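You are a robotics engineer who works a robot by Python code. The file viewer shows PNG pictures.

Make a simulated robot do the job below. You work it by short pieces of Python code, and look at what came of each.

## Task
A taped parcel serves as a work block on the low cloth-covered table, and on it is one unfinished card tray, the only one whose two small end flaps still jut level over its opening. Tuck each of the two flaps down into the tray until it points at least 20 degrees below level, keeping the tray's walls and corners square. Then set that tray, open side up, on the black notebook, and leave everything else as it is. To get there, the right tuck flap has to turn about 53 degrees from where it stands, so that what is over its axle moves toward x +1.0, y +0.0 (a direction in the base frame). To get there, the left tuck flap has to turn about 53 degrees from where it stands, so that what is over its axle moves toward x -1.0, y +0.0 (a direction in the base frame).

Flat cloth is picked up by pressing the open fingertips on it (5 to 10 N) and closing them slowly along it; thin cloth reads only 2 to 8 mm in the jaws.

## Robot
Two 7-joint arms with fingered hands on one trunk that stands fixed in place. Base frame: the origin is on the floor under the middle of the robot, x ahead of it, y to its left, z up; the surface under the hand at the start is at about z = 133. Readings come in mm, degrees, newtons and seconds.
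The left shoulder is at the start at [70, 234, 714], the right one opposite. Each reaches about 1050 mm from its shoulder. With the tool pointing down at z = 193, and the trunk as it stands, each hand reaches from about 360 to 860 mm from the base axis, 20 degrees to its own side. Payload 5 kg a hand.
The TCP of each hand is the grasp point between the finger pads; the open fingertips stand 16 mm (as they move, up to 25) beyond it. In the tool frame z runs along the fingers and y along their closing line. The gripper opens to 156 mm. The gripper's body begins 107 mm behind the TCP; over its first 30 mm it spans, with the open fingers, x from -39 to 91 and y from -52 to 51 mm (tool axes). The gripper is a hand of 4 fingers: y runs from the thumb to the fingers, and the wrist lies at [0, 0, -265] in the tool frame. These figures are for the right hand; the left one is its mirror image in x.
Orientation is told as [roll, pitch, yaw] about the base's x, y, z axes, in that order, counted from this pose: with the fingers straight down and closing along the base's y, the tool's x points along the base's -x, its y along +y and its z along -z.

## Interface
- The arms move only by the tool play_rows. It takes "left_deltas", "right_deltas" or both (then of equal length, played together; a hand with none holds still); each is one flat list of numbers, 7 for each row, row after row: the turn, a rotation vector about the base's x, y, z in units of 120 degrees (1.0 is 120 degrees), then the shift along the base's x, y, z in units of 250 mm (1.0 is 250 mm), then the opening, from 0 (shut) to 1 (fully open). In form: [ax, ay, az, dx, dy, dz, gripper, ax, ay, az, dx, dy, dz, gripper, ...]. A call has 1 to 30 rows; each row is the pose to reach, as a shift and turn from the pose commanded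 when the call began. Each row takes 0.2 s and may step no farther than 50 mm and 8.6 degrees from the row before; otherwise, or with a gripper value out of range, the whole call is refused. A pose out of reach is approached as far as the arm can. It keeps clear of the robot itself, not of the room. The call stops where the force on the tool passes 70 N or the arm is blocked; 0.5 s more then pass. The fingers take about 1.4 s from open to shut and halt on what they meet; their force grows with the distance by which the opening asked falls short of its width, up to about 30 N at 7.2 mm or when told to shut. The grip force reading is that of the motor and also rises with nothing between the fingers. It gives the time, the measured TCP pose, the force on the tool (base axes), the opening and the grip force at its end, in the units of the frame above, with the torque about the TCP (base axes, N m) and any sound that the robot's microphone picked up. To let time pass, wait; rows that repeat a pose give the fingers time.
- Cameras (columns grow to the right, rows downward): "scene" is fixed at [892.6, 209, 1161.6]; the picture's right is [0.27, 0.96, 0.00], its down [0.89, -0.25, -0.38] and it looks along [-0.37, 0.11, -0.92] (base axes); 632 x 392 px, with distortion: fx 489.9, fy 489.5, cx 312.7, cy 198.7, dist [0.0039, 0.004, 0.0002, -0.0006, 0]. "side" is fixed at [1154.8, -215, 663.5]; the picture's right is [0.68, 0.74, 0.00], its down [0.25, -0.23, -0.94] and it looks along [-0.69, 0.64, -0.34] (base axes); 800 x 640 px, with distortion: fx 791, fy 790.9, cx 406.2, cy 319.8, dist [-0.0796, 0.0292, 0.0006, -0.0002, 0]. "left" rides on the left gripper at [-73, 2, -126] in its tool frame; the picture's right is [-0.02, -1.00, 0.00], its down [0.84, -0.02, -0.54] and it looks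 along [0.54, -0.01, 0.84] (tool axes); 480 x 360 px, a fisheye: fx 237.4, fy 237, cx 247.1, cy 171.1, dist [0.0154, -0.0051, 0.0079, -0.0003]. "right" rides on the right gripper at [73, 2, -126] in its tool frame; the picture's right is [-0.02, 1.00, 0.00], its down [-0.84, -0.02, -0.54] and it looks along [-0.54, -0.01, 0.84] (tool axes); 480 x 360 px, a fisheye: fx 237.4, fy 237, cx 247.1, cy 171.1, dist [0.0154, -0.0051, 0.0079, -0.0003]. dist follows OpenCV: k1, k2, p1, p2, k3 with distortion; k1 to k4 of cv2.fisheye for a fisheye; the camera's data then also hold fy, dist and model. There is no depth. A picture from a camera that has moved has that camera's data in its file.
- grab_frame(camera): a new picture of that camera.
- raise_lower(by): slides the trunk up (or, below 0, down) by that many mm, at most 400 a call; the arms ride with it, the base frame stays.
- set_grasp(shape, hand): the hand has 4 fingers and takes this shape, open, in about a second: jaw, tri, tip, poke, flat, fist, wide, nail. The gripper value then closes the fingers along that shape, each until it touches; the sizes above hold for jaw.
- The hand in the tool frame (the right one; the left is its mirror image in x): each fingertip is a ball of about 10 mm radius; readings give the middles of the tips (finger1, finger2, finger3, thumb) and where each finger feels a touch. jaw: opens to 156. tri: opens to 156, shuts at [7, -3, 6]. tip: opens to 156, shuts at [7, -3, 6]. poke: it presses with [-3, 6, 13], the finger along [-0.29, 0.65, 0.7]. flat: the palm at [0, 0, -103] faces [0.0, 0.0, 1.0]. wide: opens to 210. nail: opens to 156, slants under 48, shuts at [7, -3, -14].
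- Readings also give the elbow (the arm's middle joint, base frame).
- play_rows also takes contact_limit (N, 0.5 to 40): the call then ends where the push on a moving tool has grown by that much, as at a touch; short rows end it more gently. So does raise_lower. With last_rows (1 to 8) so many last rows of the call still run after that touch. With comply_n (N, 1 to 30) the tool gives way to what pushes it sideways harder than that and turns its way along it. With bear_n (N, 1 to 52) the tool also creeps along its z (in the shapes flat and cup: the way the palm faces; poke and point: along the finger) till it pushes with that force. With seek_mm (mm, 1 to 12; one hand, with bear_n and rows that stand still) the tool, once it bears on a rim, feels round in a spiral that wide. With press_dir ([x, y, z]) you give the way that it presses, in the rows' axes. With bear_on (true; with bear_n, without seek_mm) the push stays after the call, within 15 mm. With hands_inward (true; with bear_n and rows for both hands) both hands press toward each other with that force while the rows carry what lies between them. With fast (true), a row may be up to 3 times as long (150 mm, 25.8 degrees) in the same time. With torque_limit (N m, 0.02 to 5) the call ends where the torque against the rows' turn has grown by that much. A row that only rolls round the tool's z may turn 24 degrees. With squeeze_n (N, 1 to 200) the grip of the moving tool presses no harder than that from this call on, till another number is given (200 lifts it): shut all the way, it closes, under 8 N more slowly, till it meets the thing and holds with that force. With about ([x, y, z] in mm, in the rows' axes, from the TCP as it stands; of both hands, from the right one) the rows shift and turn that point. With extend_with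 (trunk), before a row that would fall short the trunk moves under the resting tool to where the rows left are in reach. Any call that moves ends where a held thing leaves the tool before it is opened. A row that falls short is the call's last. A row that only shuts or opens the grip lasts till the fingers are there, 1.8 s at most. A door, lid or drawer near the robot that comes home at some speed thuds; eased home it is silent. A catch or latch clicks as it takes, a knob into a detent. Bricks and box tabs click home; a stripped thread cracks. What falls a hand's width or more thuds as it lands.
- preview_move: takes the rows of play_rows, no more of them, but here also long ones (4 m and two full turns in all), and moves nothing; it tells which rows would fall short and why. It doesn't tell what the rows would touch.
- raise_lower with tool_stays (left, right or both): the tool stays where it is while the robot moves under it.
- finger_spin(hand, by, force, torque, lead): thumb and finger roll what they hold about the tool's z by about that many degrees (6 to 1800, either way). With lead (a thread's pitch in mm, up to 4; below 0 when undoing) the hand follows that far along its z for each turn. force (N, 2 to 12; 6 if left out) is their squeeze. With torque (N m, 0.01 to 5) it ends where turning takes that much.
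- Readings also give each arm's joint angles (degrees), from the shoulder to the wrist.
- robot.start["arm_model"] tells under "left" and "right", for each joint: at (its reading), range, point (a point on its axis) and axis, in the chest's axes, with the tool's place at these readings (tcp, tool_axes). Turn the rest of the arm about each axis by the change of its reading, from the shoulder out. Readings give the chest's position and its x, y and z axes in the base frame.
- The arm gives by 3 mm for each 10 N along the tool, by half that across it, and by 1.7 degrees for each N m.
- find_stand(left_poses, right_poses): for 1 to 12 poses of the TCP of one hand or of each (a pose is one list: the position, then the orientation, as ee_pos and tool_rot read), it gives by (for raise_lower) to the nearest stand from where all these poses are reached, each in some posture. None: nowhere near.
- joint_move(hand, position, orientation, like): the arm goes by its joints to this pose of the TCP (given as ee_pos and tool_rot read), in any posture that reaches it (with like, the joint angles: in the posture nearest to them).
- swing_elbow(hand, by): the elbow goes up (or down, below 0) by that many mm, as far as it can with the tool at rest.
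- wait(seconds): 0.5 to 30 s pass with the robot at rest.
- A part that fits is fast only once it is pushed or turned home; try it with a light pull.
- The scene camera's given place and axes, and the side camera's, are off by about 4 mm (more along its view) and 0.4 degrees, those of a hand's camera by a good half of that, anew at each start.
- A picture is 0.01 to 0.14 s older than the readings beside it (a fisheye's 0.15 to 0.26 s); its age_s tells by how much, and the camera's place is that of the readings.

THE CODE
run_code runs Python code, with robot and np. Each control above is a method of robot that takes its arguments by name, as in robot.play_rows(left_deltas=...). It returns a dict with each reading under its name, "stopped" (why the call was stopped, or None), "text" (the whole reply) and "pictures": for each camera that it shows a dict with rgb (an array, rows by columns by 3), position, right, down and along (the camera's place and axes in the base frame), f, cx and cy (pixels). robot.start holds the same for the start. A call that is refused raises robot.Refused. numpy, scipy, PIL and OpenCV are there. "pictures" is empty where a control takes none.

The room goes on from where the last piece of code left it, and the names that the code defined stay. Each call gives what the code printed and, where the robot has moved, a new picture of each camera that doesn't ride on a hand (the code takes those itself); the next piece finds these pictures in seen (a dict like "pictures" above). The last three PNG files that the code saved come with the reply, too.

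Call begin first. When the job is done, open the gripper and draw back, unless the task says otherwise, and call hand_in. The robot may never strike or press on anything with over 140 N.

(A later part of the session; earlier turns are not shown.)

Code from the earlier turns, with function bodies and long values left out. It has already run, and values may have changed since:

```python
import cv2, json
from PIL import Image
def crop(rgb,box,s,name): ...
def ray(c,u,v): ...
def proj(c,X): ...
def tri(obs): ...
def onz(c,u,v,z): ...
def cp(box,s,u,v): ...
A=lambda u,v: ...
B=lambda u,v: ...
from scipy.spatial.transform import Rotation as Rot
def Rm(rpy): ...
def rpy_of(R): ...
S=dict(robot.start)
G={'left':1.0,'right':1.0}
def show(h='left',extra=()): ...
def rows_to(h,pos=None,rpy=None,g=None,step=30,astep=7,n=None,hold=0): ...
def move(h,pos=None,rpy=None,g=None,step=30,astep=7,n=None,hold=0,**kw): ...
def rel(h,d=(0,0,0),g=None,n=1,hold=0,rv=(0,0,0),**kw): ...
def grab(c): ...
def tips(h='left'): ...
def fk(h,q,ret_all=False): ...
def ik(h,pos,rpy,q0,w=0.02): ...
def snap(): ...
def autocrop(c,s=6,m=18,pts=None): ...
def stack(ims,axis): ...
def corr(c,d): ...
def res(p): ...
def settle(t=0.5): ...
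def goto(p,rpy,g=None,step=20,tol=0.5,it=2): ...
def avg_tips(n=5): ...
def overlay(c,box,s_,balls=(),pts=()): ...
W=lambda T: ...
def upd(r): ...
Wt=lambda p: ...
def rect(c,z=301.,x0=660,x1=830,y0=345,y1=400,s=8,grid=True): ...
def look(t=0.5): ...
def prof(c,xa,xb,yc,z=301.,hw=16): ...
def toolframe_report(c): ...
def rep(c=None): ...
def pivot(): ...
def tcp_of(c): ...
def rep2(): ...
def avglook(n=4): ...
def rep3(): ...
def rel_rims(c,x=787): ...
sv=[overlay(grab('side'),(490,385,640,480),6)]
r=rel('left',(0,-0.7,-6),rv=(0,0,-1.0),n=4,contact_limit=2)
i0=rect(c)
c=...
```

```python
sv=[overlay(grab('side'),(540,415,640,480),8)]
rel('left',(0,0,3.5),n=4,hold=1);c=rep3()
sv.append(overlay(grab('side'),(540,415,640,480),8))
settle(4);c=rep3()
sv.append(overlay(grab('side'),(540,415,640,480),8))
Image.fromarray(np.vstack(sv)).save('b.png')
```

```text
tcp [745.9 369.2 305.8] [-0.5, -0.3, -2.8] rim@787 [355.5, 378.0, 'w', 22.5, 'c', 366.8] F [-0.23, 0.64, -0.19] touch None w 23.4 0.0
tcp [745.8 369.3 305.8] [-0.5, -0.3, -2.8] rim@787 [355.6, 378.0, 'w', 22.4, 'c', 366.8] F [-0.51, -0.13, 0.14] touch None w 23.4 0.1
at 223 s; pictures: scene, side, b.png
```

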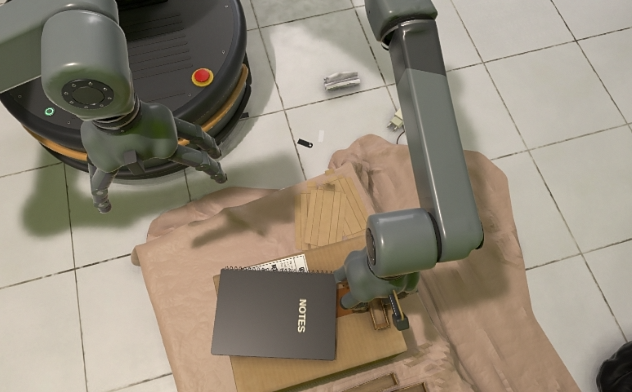

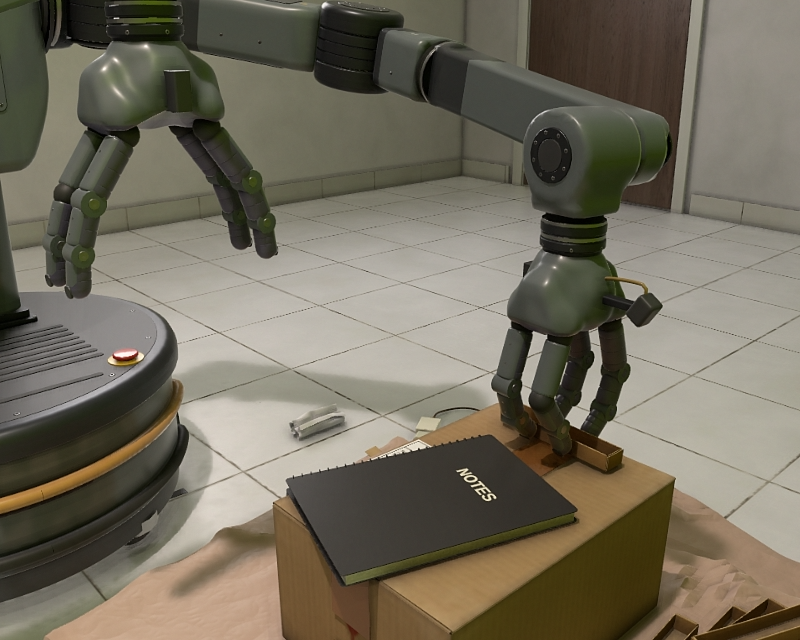

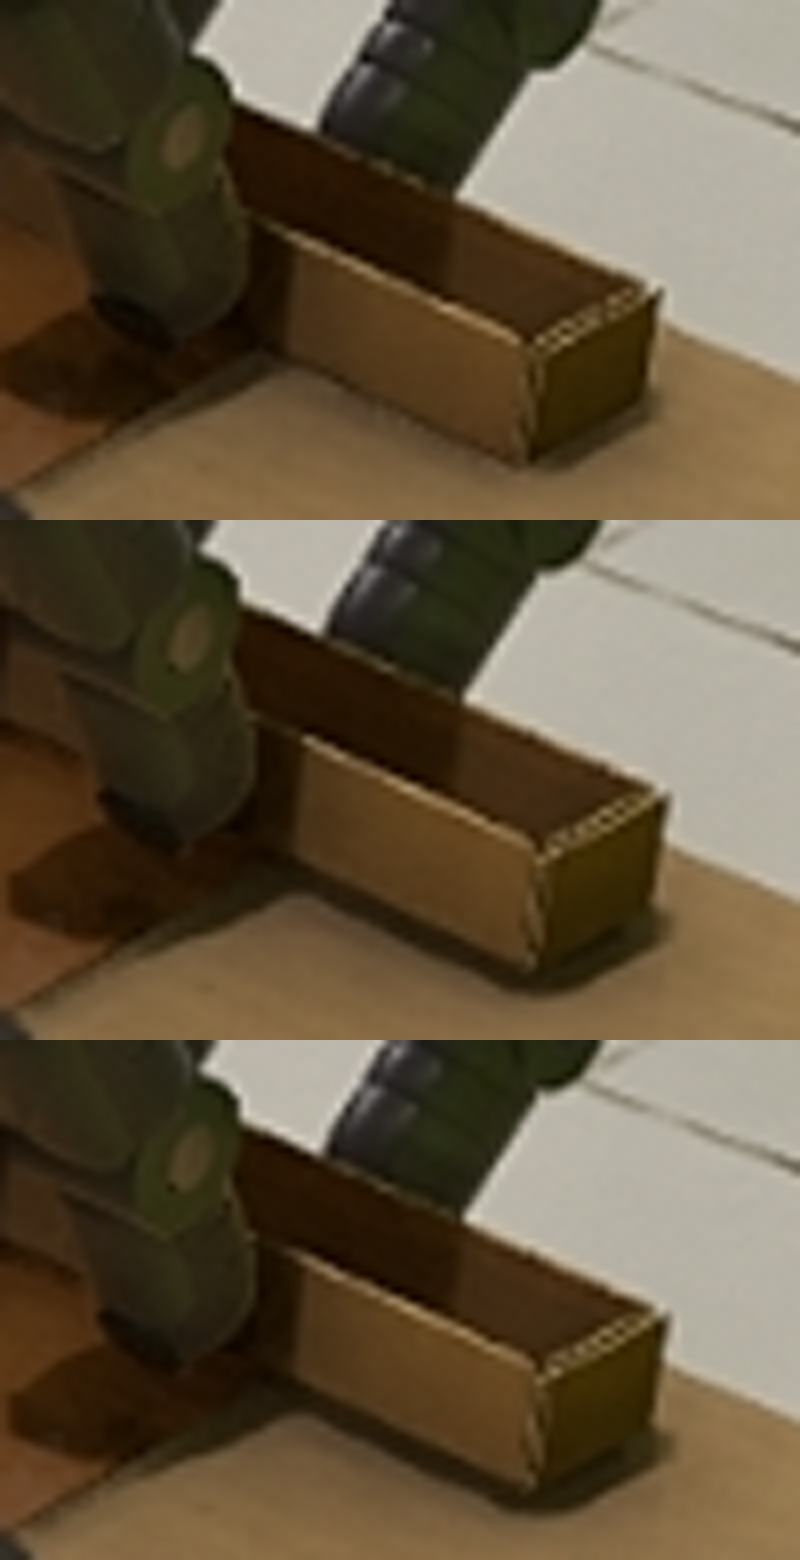

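```python
def smooth(d,rv=(0,0,0),n=20,**kw):
    rows=[]
    for i in range(1,n+1):
        s_=(1-np.cos(np.pi*i/n))/2
        rows+=list(np.array(rv)*s_/120)+list(np.array(d)*s_/250)+[G['left']]
    return upd(robot.play_rows(left_deltas=[float(x) for x in rows],**kw))
r=smooth((6,0,18),n=12);show(extra=('fingertips','touch'))
c=look();print(prof(c,788,798,366.5,z=322))
s0=overlay(grab('side'),(480,370,640,480),6)
Image.fromarray(s0).save('b.png')
Image.fromarray(rect(c,z=322,x0=665,x1=835)).save('a.png')
```

```text
t 225.5 stop None pos [749.9, 367.6, 324.6] rot [-0.5, -0.3, -2.8] F [0.4, -0.4, -0.7] w 23.4 gf 0.0 ('fingertips', [[-21.9, 21.1, 6.3], [22.2, 21.2, 5.7], [21.6, -20.9, 6.3], [-22.1, -21.5, 6.0]]) ('touch', None)
(np.float64(355.4), np.float64(377.2), 'w', np.float64(21.8), 'c', np.float64(366.3))
at 226 s; pictures: scene, side, b.png, a.png
```

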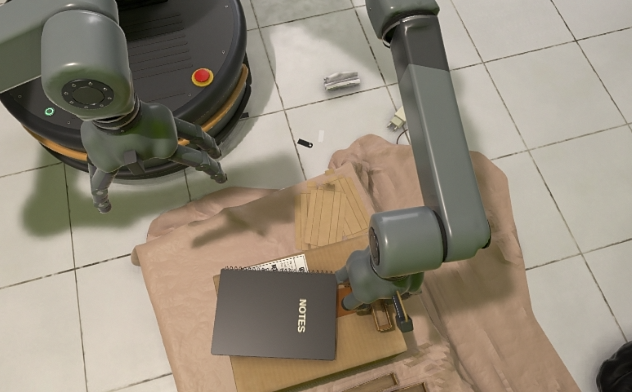

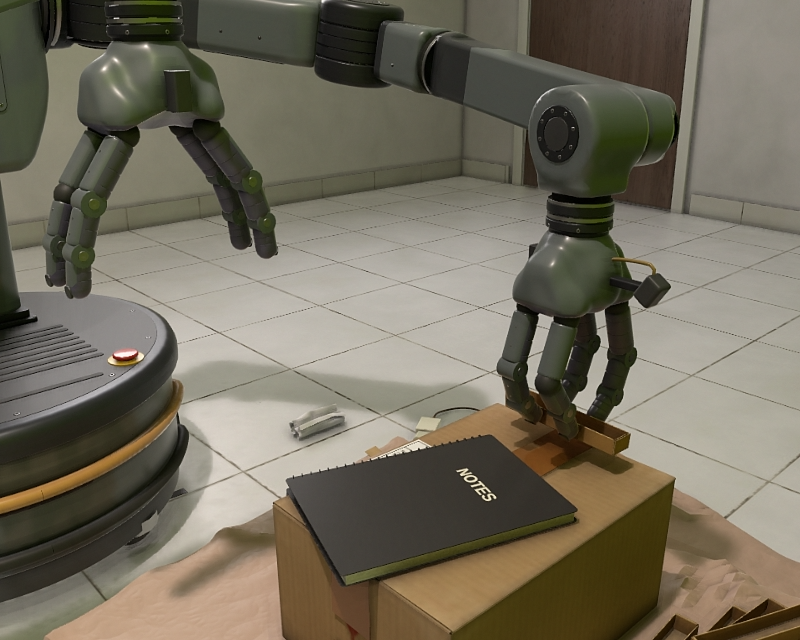

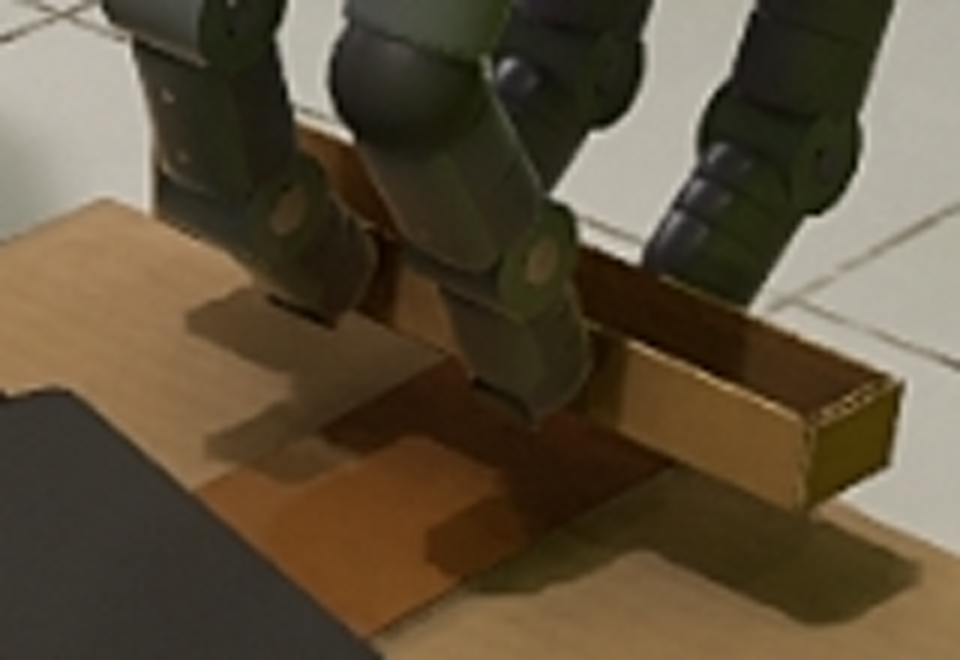

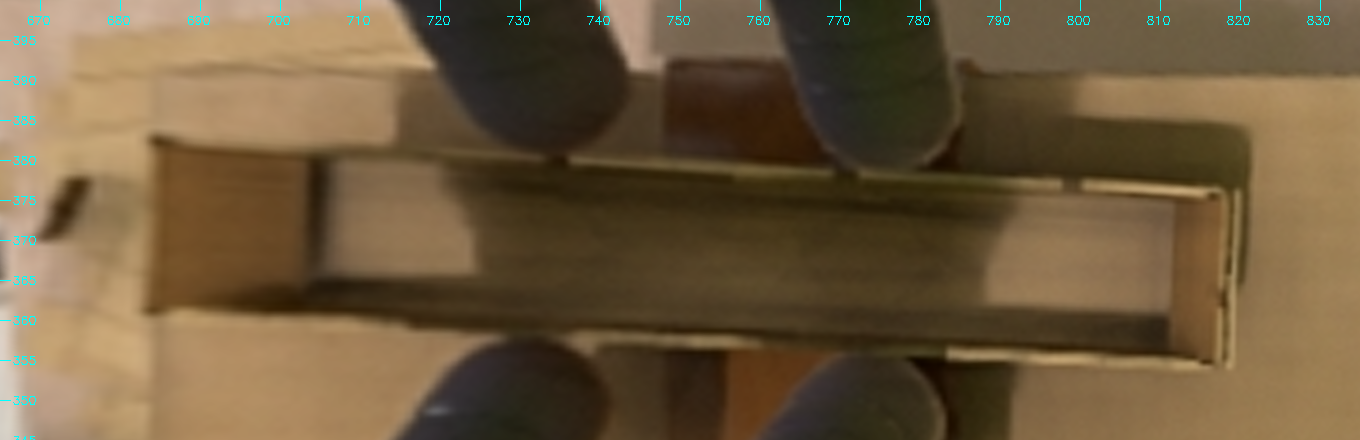

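```python
r=smooth((6,-120,0),rv=(0,0,15),n=28);show(extra=('touch',))
c1=look()
r=smooth((-15,-51,0),rv=(0,0,58),n=28);show(extra=('touch','joint angles'))
c=look()
Image.fromarray(np.hstack([cv2.resize(x['rgb'],None,fx=2,fy=2,interpolation=cv2.INTER_CUBIC) for x in (c1,c)])).save('a.png')
Image.fromarray(overlay(grab('side'),(330,400,560,570),5)).save('b.png')
```

```text
t 231.9 stop None pos [756.3, 247.3, 324.6] rot [-0.5, -0.3, 12.0] F [0.2, 0.1, 0.1] w 23.4 gf 0.0 ('touch', None)
t 238.1 stop None pos [742.7, 198.0, 324.8] rot [-0.5, -0.2, 70.1] F [0.5, -1.0, -0.1] w 23.4 gf 0.1 ('touch', None) ('joint angles', [77.8, 33.6, -87.6, 57.6, -96.5, 80.5, 4.4])
at 239 s; pictures: scene, side, a.png, b.png
```

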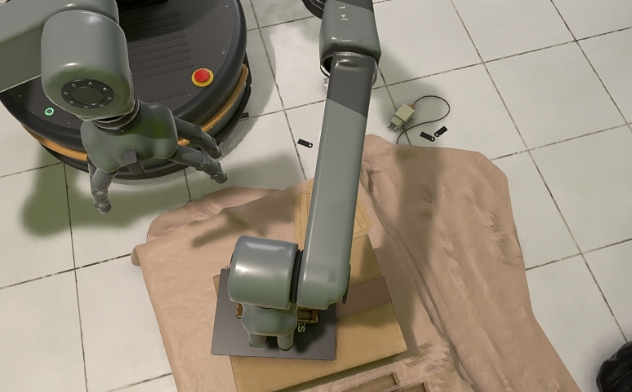

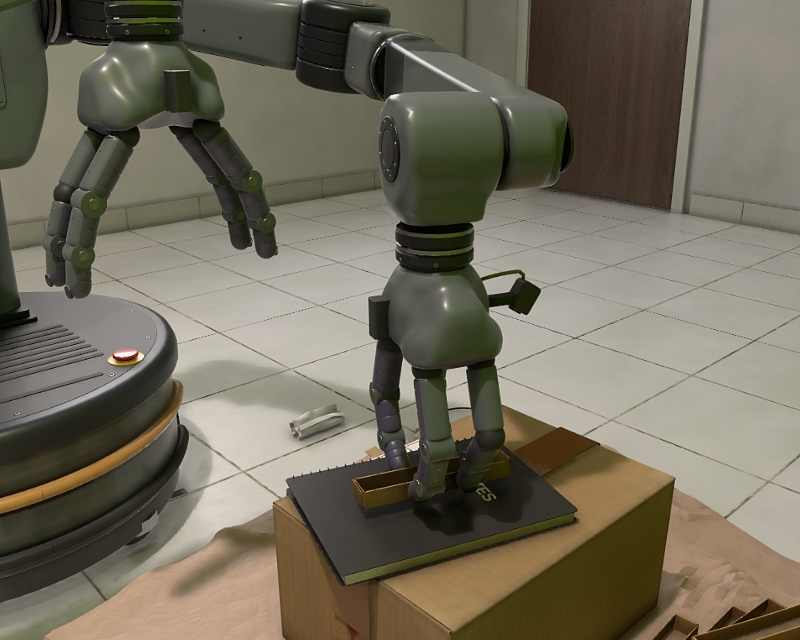

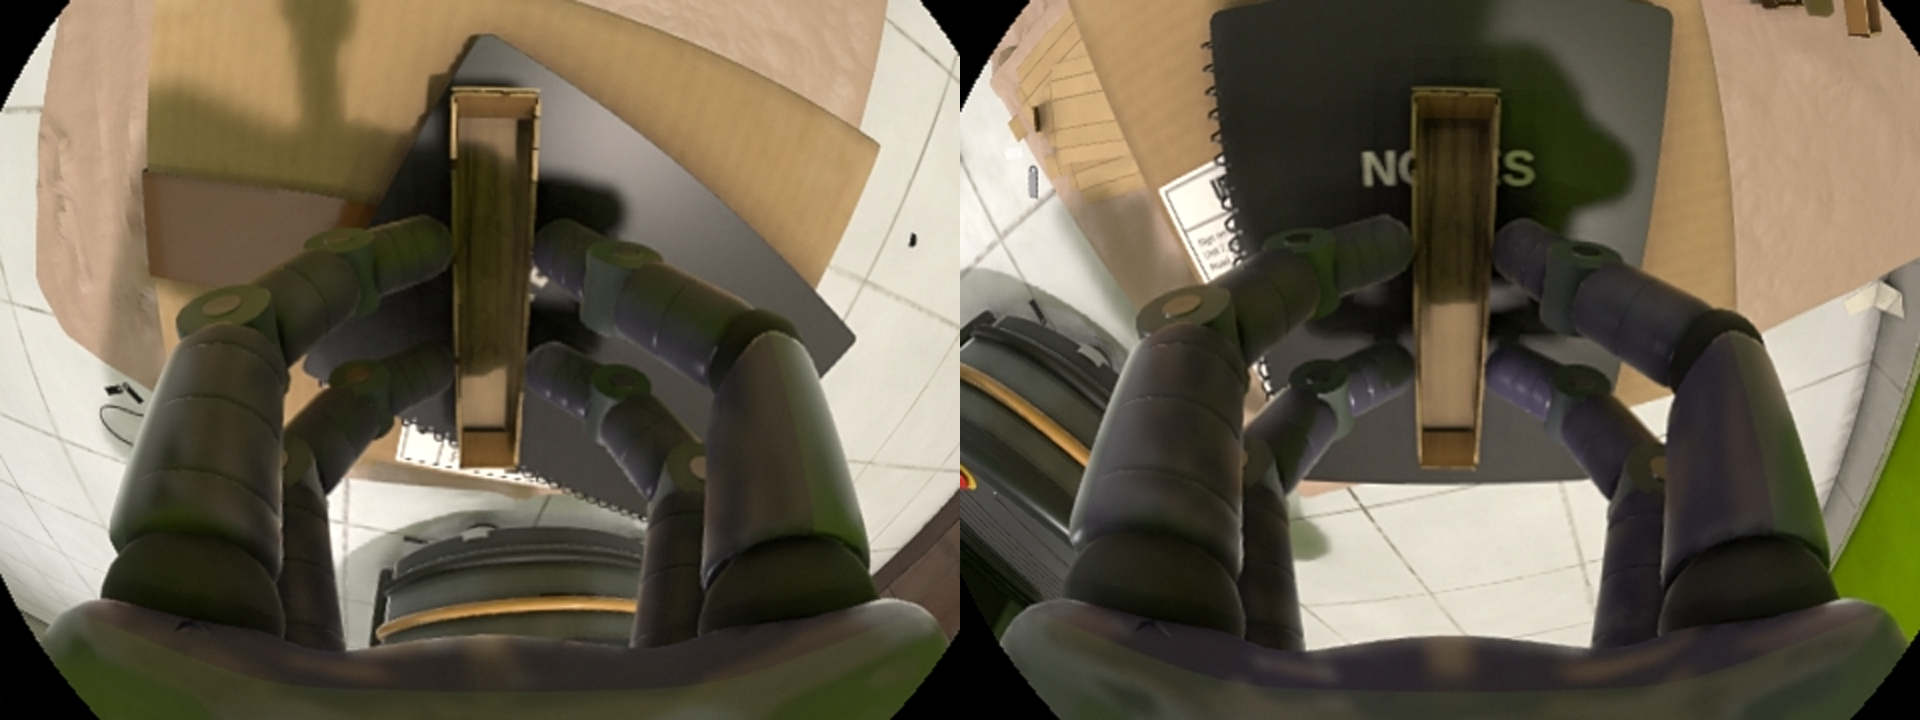

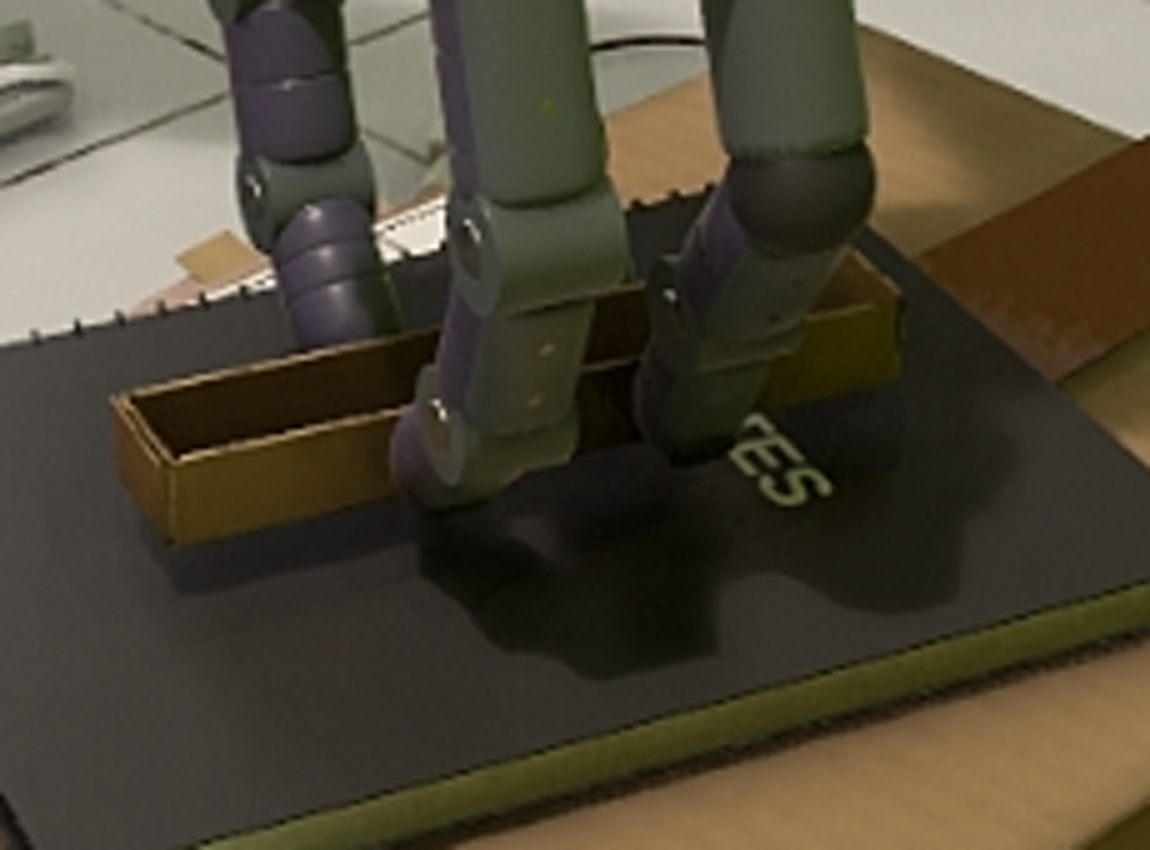

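```python
r=smooth((0,0,-8.5),n=10,contact_limit=2);print(r['stopped']);show(extra=('touch',))
s0=overlay(grab('side'),(330,430,540,540),5)
rel('left',g=45/156,hold=2)
rel('left',(0,0,10),n=3,hold=1)
c=avglook(3);show()
def rect2(c,ctr,yaw,z=315.,u0=-85,u1=85,v0=-25,v1=25,s=8):
    us=np.arange(u0,u1,1/s);vs=np.arange(v1,v0,-1/s);U,Vv=np.meshgrid(us,vs);a=np.radians(yaw)
    XX=ctr[0]+U*np.cos(a)-Vv*np.sin(a);YY=ctr[1]+U*np.sin(a)+Vv*np.cos(a)
    uv=proj(c,np.c_[XX.ravel(),YY.ravel(),np.full(XX.size,z)]).reshape(*XX.shape,2).astype(np.float32)
    im=cv2.remap(c['rgb'],uv[...,0],uv[...,1],cv2.INTER_CUBIC)
    for x in range(int(np.ceil(u0/10)*10),int(u1),10):
        u=int((x-u0)*s);cv2.line(im,(u,0),(u,10),(0,255,255),1);cv2.putText(im,str(x),(u-10,24),0,.4,(0,255,255),1)
    for y in range(int(np.ceil(v0/5)*5),int(v1),5):
        v=int((v1-y)*s);cv2.line(im,(0,v),(10,v),(0,255,255),1);cv2.putText(im,str(y),(12,v+4),0,.4,(0,255,255),1)
    return im
ctr=tcp_of(c)[:2];print(ctr)
Image.fromarray(rect2(c,ctr,70.1)).save('a.png')
Image.fromarray(rect2(c,ctr,70.1,u0=40,u1=80,v0=-18,v1=18,s=20)).save('c.png')
Image.fromarray(np.vstack([s0,overlay(grab('side'),(330,430,540,540),5)])).save('b.png')
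```

```text
None
t 240.8 stop None pos [741.6, 196.9, 315.7] rot [-0.5, -0.2, 70.1] F [0.6, 0.3, 0.9] w 23.4 gf 0.1 ('touch', None)
t 244.4 stop None pos [742.4, 197.3, 325.0] rot [-0.5, -0.2, 70.1] F [-0.6, 0.1, -0.1] w 44.8 gf 0.0
[740.25465751 198.49636684]
at 244 s; pictures: scene, side, a.png, c.png, b.png
```

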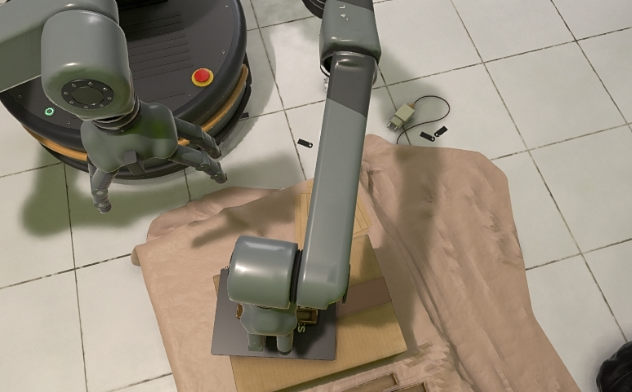

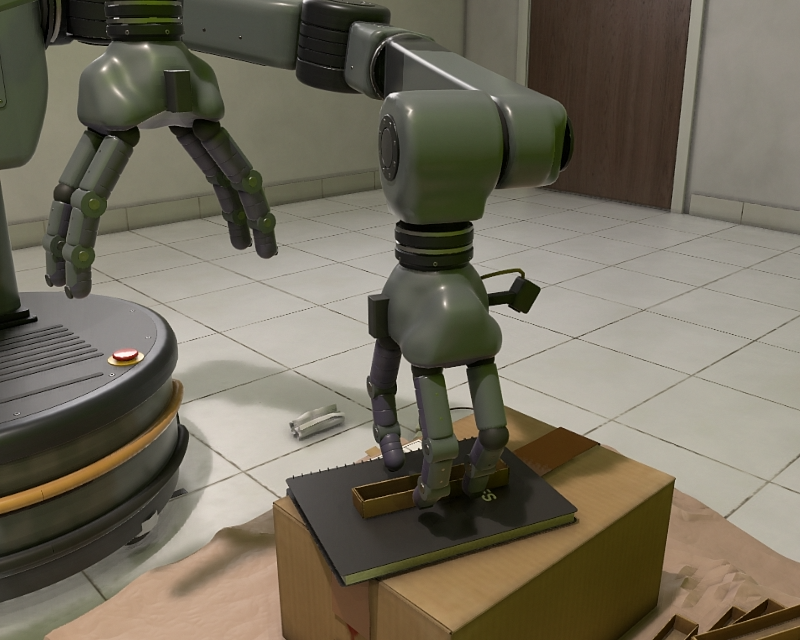

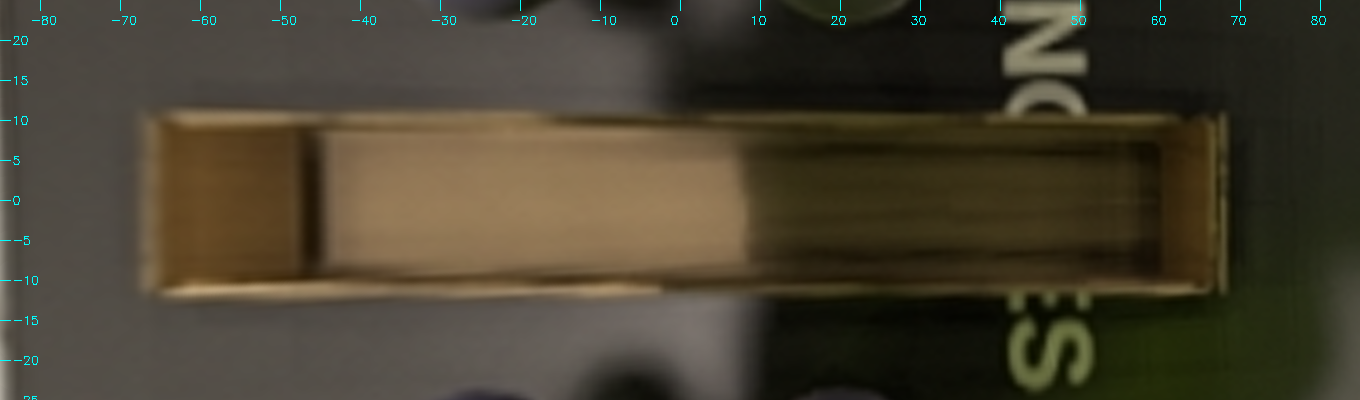

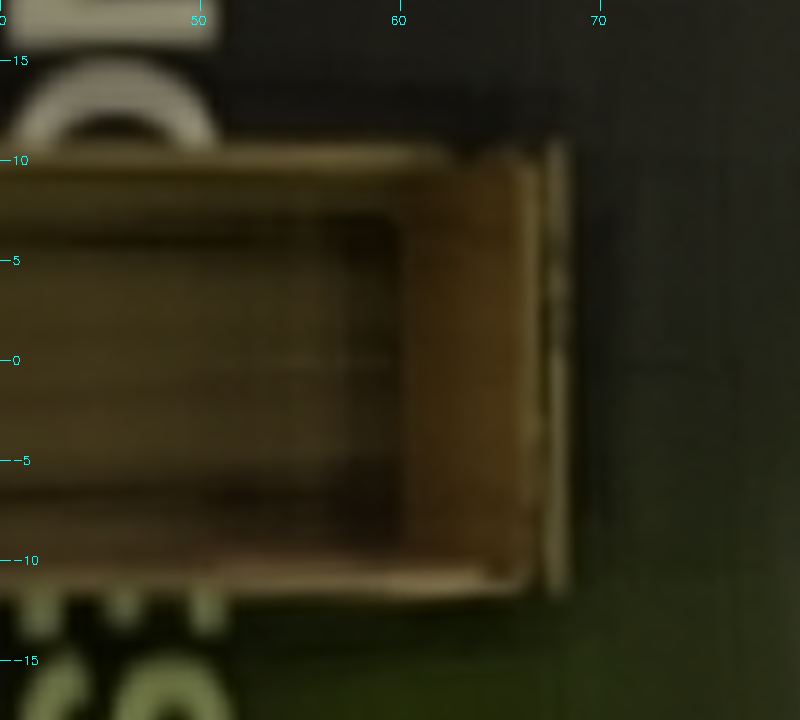

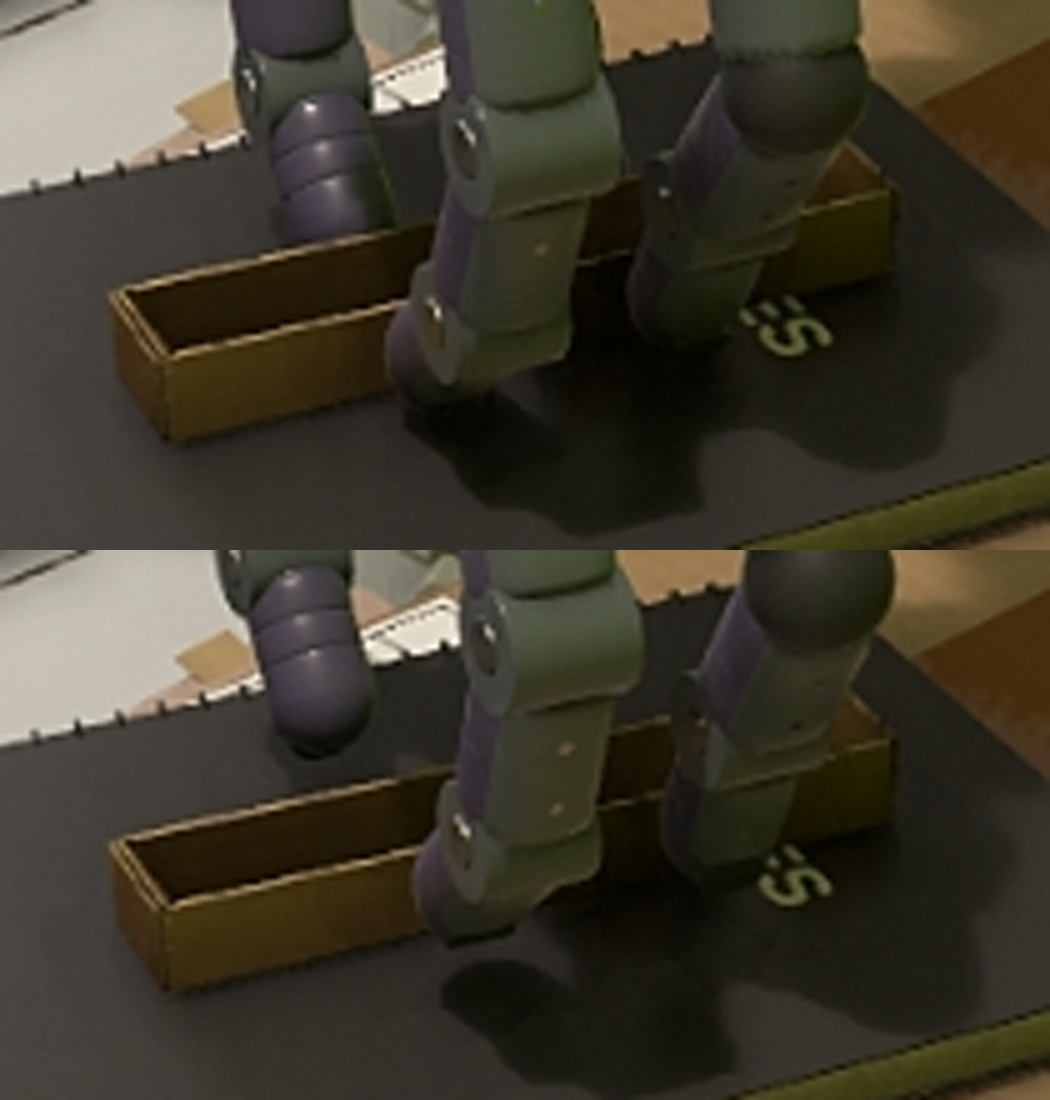

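```python
YAW=70.1
eu=np.array([np.cos(np.radians(YAW)),np.sin(np.radians(YAW)),0]);ev=np.array([-eu[1],eu[0],0])
C=np.r_[ctr,315.]+0.4*eu-0.45*ev
from scipy.ndimage import gaussian_filter1d as gf
def prof2(c,ua=-12,ub=12,z=315.):
    vs=np.arange(-16,16,0.05);us=np.linspace(ua,ub,30);U,Vv=np.meshgrid(us,vs)
    X=C+U.reshape(-1,1)*eu+Vv.reshape(-1,1)*ev;X[:,2]=z
    uv=proj(c,X).reshape(*U.shape,2).astype(np.float32)
    g=cv2.remap(c['rgb'][...,0].astype(np.float32),uv[...,0],uv[...,1],cv2.INTER_CUBIC).mean(1)
    r=gf(g,6)-gf(g,20)
    A_=(vs<-7.5)&(vs>-14.5);B_=(vs>7.5)&(vs<14.5)
    a=vs[A_][np.argmax(r[A_])];b=vs[B_][np.argmax(r[B_])]
    return [round(float(x),2) for x in (a,b,b-a,(a+b)/2)]
print(prof2(c),prof2(c,-45,-20),prof2(c,25,40))
def pose_for(sign,roll,zball):
    n=sign*ev
    yaw=YAW-90 if sign>0 else YAW+90
    axis=np.cross([0,0,1.],n)
    R=Rot.from_rotvec(axis*np.radians(roll)).as_matrix()@Rm([0,0,yaw])
    p=np.r_[C[:2],zball]-R@np.array([22,0,6.])
    return p,rpy_of(R),axis
rel('left',(0,0,22),n=3,hold=1)
p,rpy,axis=pose_for(+1,3,345)
move('left',p,rpy,hold=1,squeeze_n=200);show()
rel('left',(0,0,-14),n=3,hold=1)
def rep4(n=2):
    c=avglook(n);t=tcp_of(c);m=t+Rm(S['left_tool_rot'])@np.array([22,0,6.])
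    pr=prof2(c)
    print('ball u,v,z',round((m-C)@eu,1),round((m-C)@ev,1),round(m[2],1),'rims',pr,'F',S.get('left_mean force'),'touch',S.get('left_touch'))
    return c,pr,(m-C)@ev
c,pr,bv=rep4()
Image.fromarray(rect2(c,C,YAW)).save('a.png')
Image.fromarray(overlay(grab('side'),(330,430,540,540),5)).save('b.png')
```

```text
[-10.9, 8.7, 19.6, -1.1] [-10.8, 10.85, 21.65, 0.03] [-10.65, 10.7, 21.35, 0.03]
t 248.4 stop None pos [759.2, 191.4, 352.7] rot [0.3, -2.8, -20.0] F [0.1, 0.1, -0.2] w 45.1 gf 0.0
ball u,v,z 1.0 1.2 331.6 rims [-12.4, 9.1, 21.5, -1.65] F [0.3, 0.13, -0.51] touch None
at 250 s; pictures: scene, side, a.png, b.png
```

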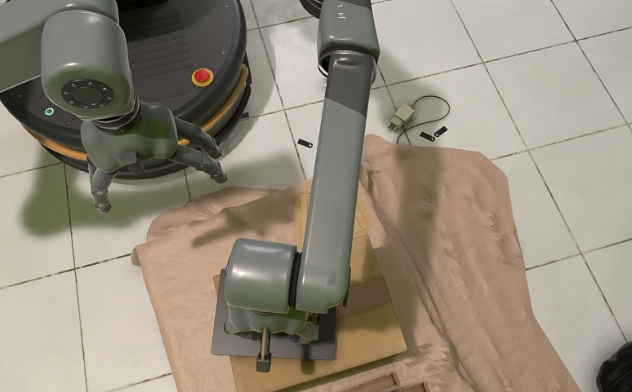

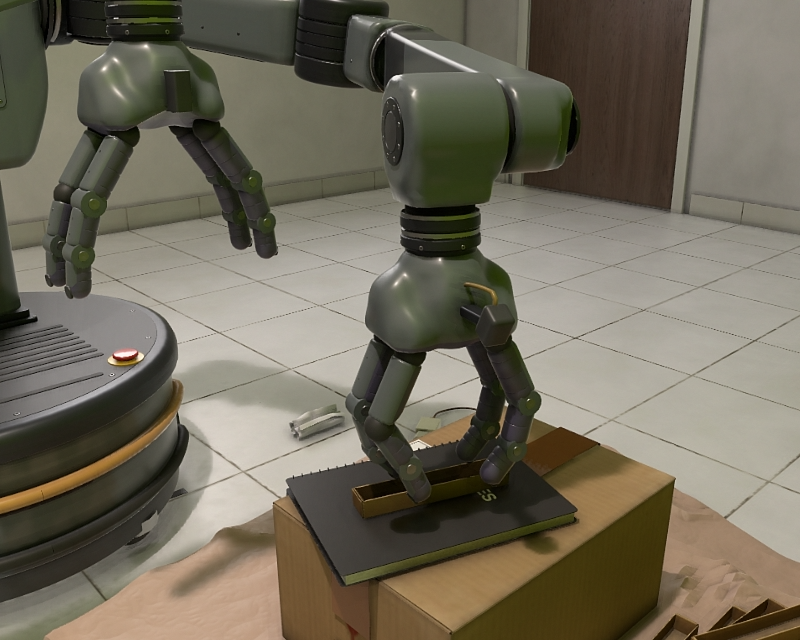

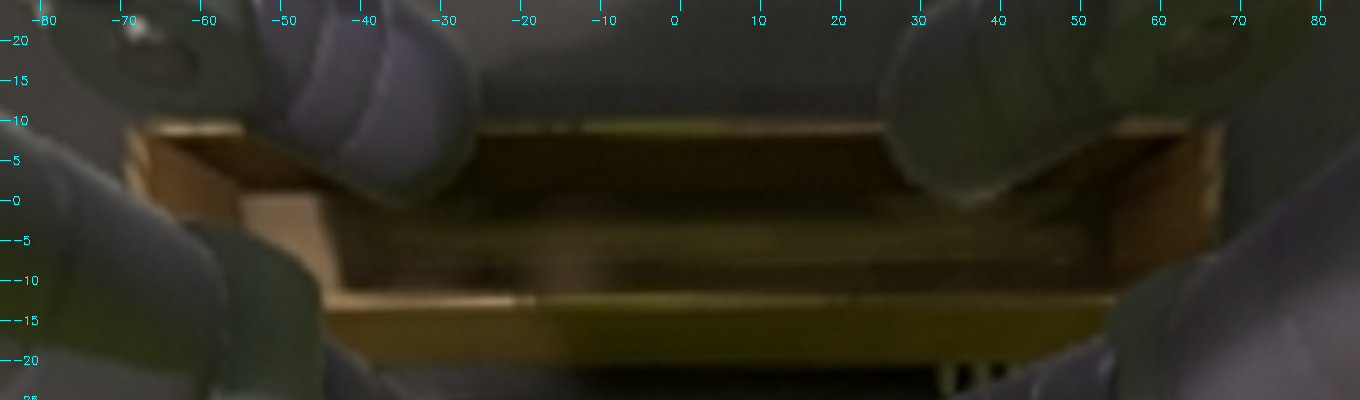

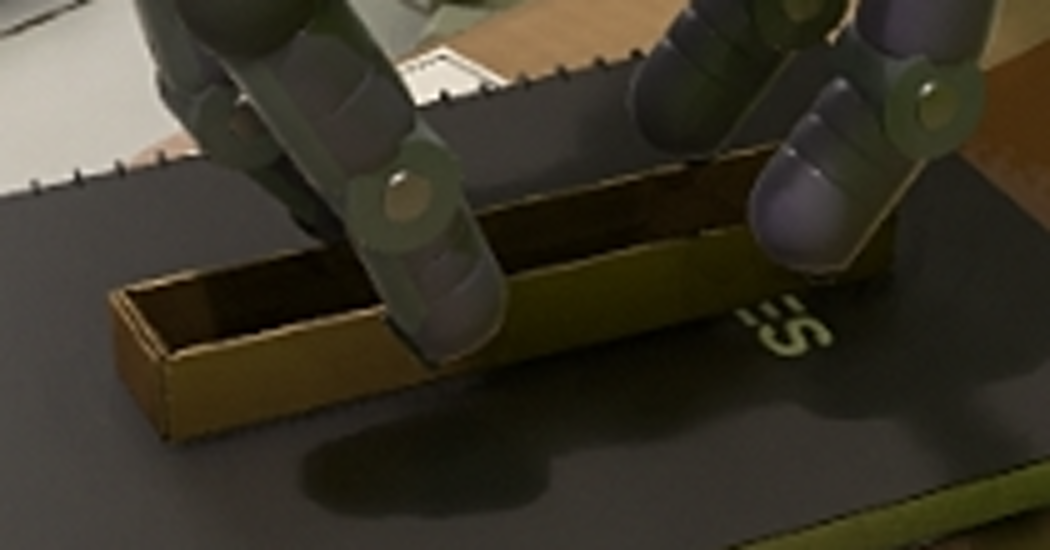

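```python
rel('left',-2.4*ev-1.0*eu+np.array([0,0,-9]),n=4,hold=1);c,pr,bv=rep4()
off=pr[3]-bv;print('off',off)
rel('left',np.clip(off,-1.5,1.5)*0.7*ev+np.array([0,0,-2]),n=2,hold=1);c,pr,bv=rep4();ims=[rect2(c,C,YAW)]
if abs(pr[3]-bv)<1.3:
    r=rel('left',(0,0,-6),n=6,contact_limit=1.5);print(r['stopped']);c,pr,bv=rep4();ims.append(rect2(c,C,YAW))
    if not r['stopped']:
        r=rel('left',(0,0,-8),n=14,contact_limit=2.5);print(r['stopped']);c,pr,bv=rep4();ims.append(rect2(c,C,YAW))
Image.fromarray(np.vstack(ims)).save('a.png')
Image.fromarray(overlay(grab('side'),(330,430,540,540),5)).save('b.png')
```

```text
ball u,v,z -1.2 -1.5 321.7 rims [-13.0, 8.4, 21.4, -2.3] F [-0.18, 0.27, 0.03] touch None
off -0.8254586965926238
ball u,v,z -0.2 -2.4 320.0 rims [-13.75, 7.75, 21.5, -3.0] F [0.07, -0.18, 0.03] touch None
None
ball u,v,z 0.3 -2.2 314.0 rims [-12.95, 8.75, 21.7, -2.1] F [0.12, 0.34, -0.28] touch None
stopped in row 14 (left hand): the force on the tool changed by as much as was asked; the commanded pose now lies on the row's line, as far along as the tool got
ball u,v,z -0.9 -1.9 309.2 rims [-12.55, 9.1, 21.65, -1.72] F [0.26, 0.48, 1.55] touch [None, None, [28.2, -31.1, 18.2], None]
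at 261 s; pictures: scene, side, a.png, b.png
```

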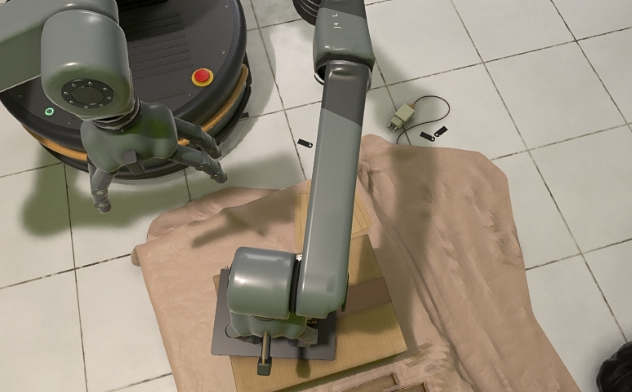

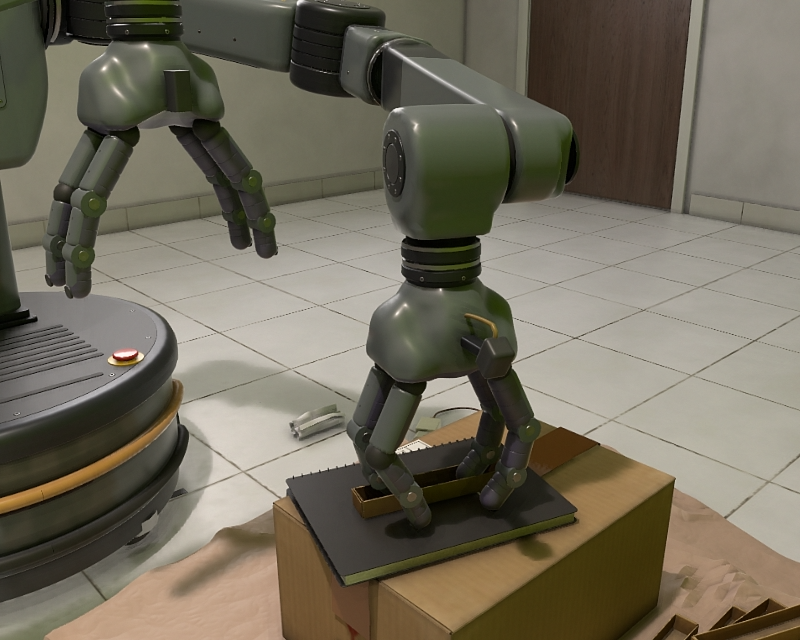

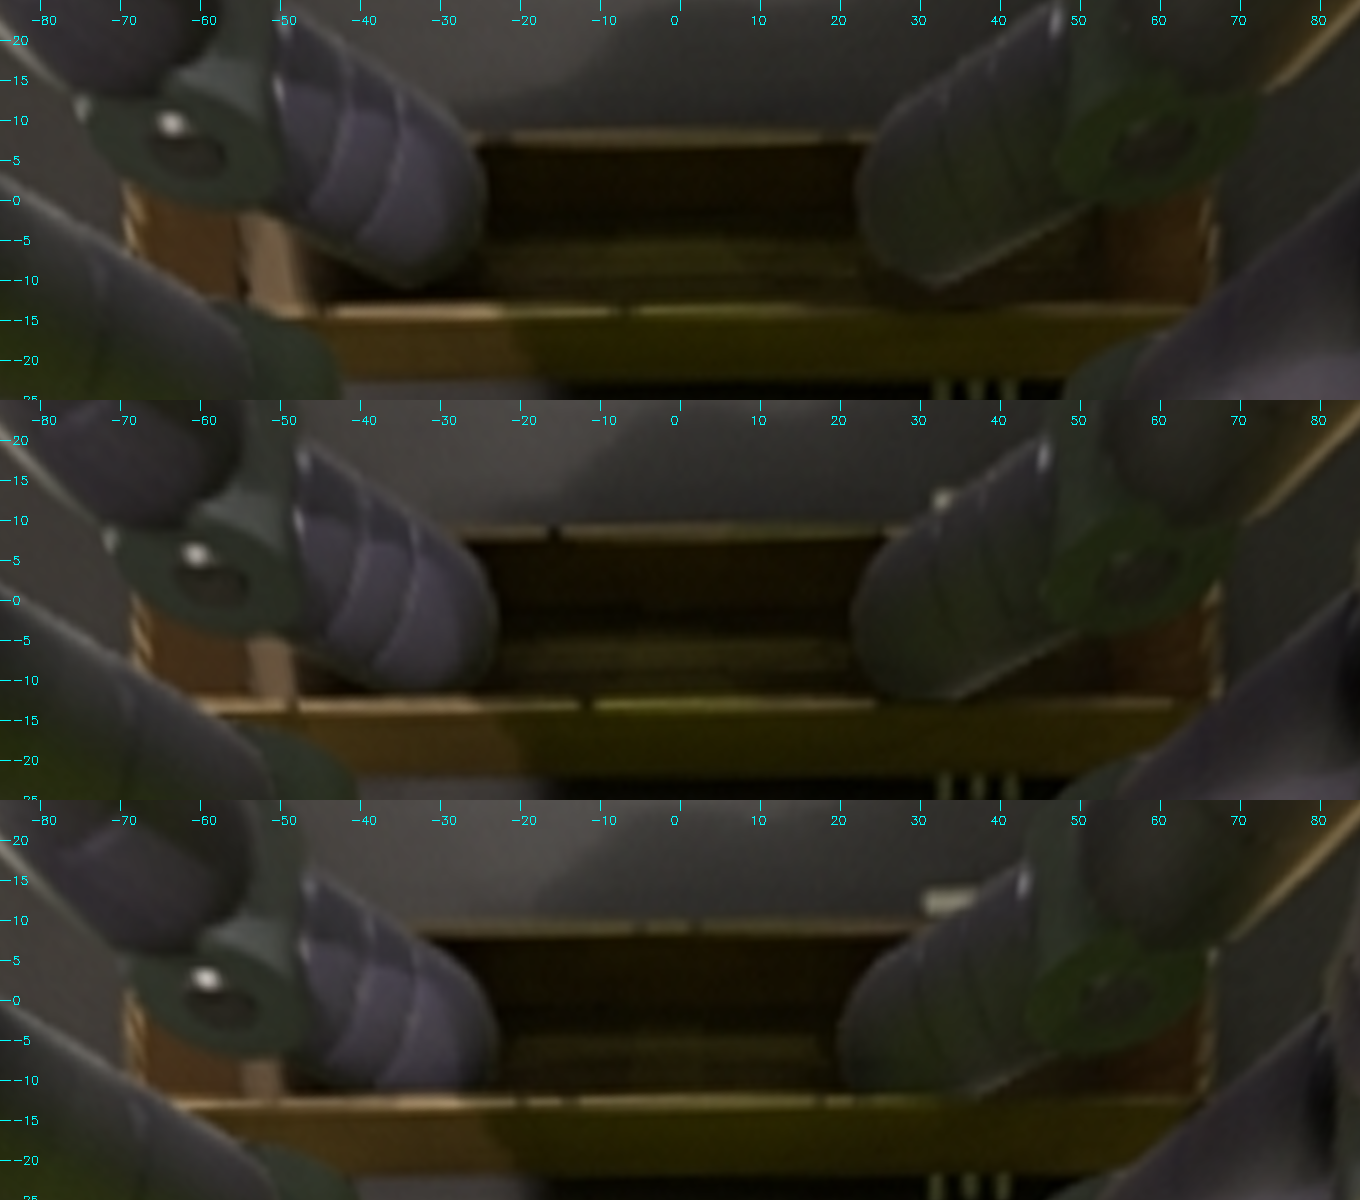

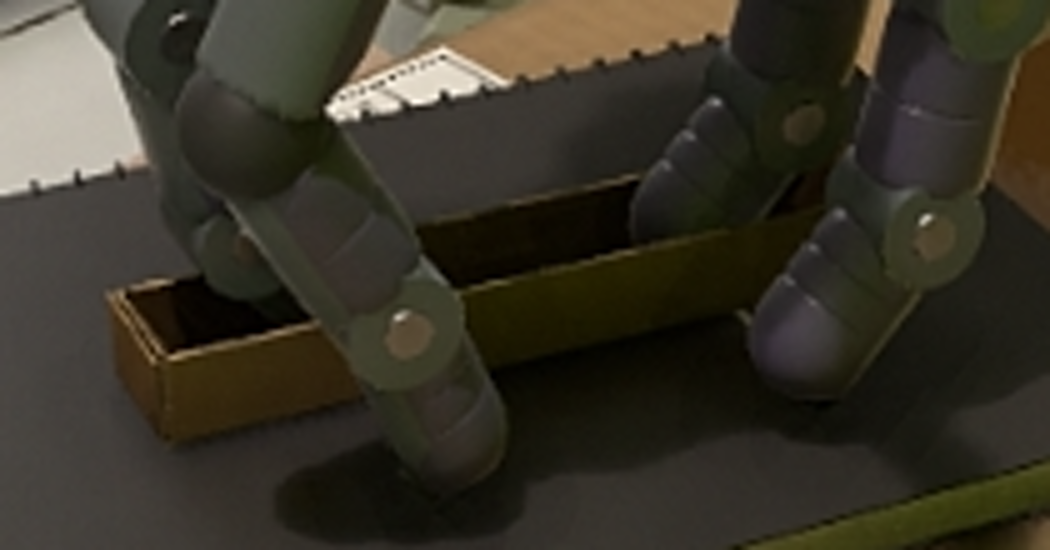

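```python
def true_wall(axis,target,maxroll=10.5):
    r=rel('left',(0,0,-1.0),n=3,contact_limit=3);c,pr,bv=rep4()
    tot=0;ims=[rect2(c,C,YAW)]
    while tot<maxroll and pr[2]<target:
        r=rel('left',rv=axis*1.5,n=2,about=[float(x) for x in Rm(S['left_tool_rot'])@np.array([28,0,17.2])],contact_limit=4);tot+=1.5
        c,pr,bv=rep4()
        if r['stopped']: print(r['stopped']);break
    ims.append(rect2(c,C,YAW));print('rolled',tot)
    Image.fromarray(np.vstack(ims)).save('a.png')
    return tot
tot=true_wall(axis,22.25)
```

```text
ball u,v,z -0.7 -1.9 308.9 rims [-12.75, 8.85, 21.6, -1.95] F [0.19, 0.1, 3.16] touch [None, None, [27.5, -31.3, 17.7], None]
ball u,v,z -1.4 -1.4 308.9 rims [-12.95, 8.6, 21.55, -2.17] F [0.53, 0.23, 3.41] touch [None, None, [27.4, -30.3, 17.2], None]
ball u,v,z -0.2 -0.6 309.5 rims [-12.3, 9.3, 21.6, -1.5] F [0.32, 0.01, 4.0] touch [None, None, [28.6, -31.2, 18.0], None]
ball u,v,z -1.0 -0.7 309.9 rims [-13.2, 8.9, 22.1, -2.15] F [0.42, 0.76, 3.11] touch [None, None, [27.6, -32.2, 16.2], None]
ball u,v,z -1.9 0.1 308.8 rims [-12.65, 9.7, 22.35, -1.47] F [0.22, 0.03, 4.23] touch [None, [28.3, 30.9, 17.4], [28.2, -31.7, 16.2], None]
rolled 6.0
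at 270 s; pictures: scene, side, a.png
```

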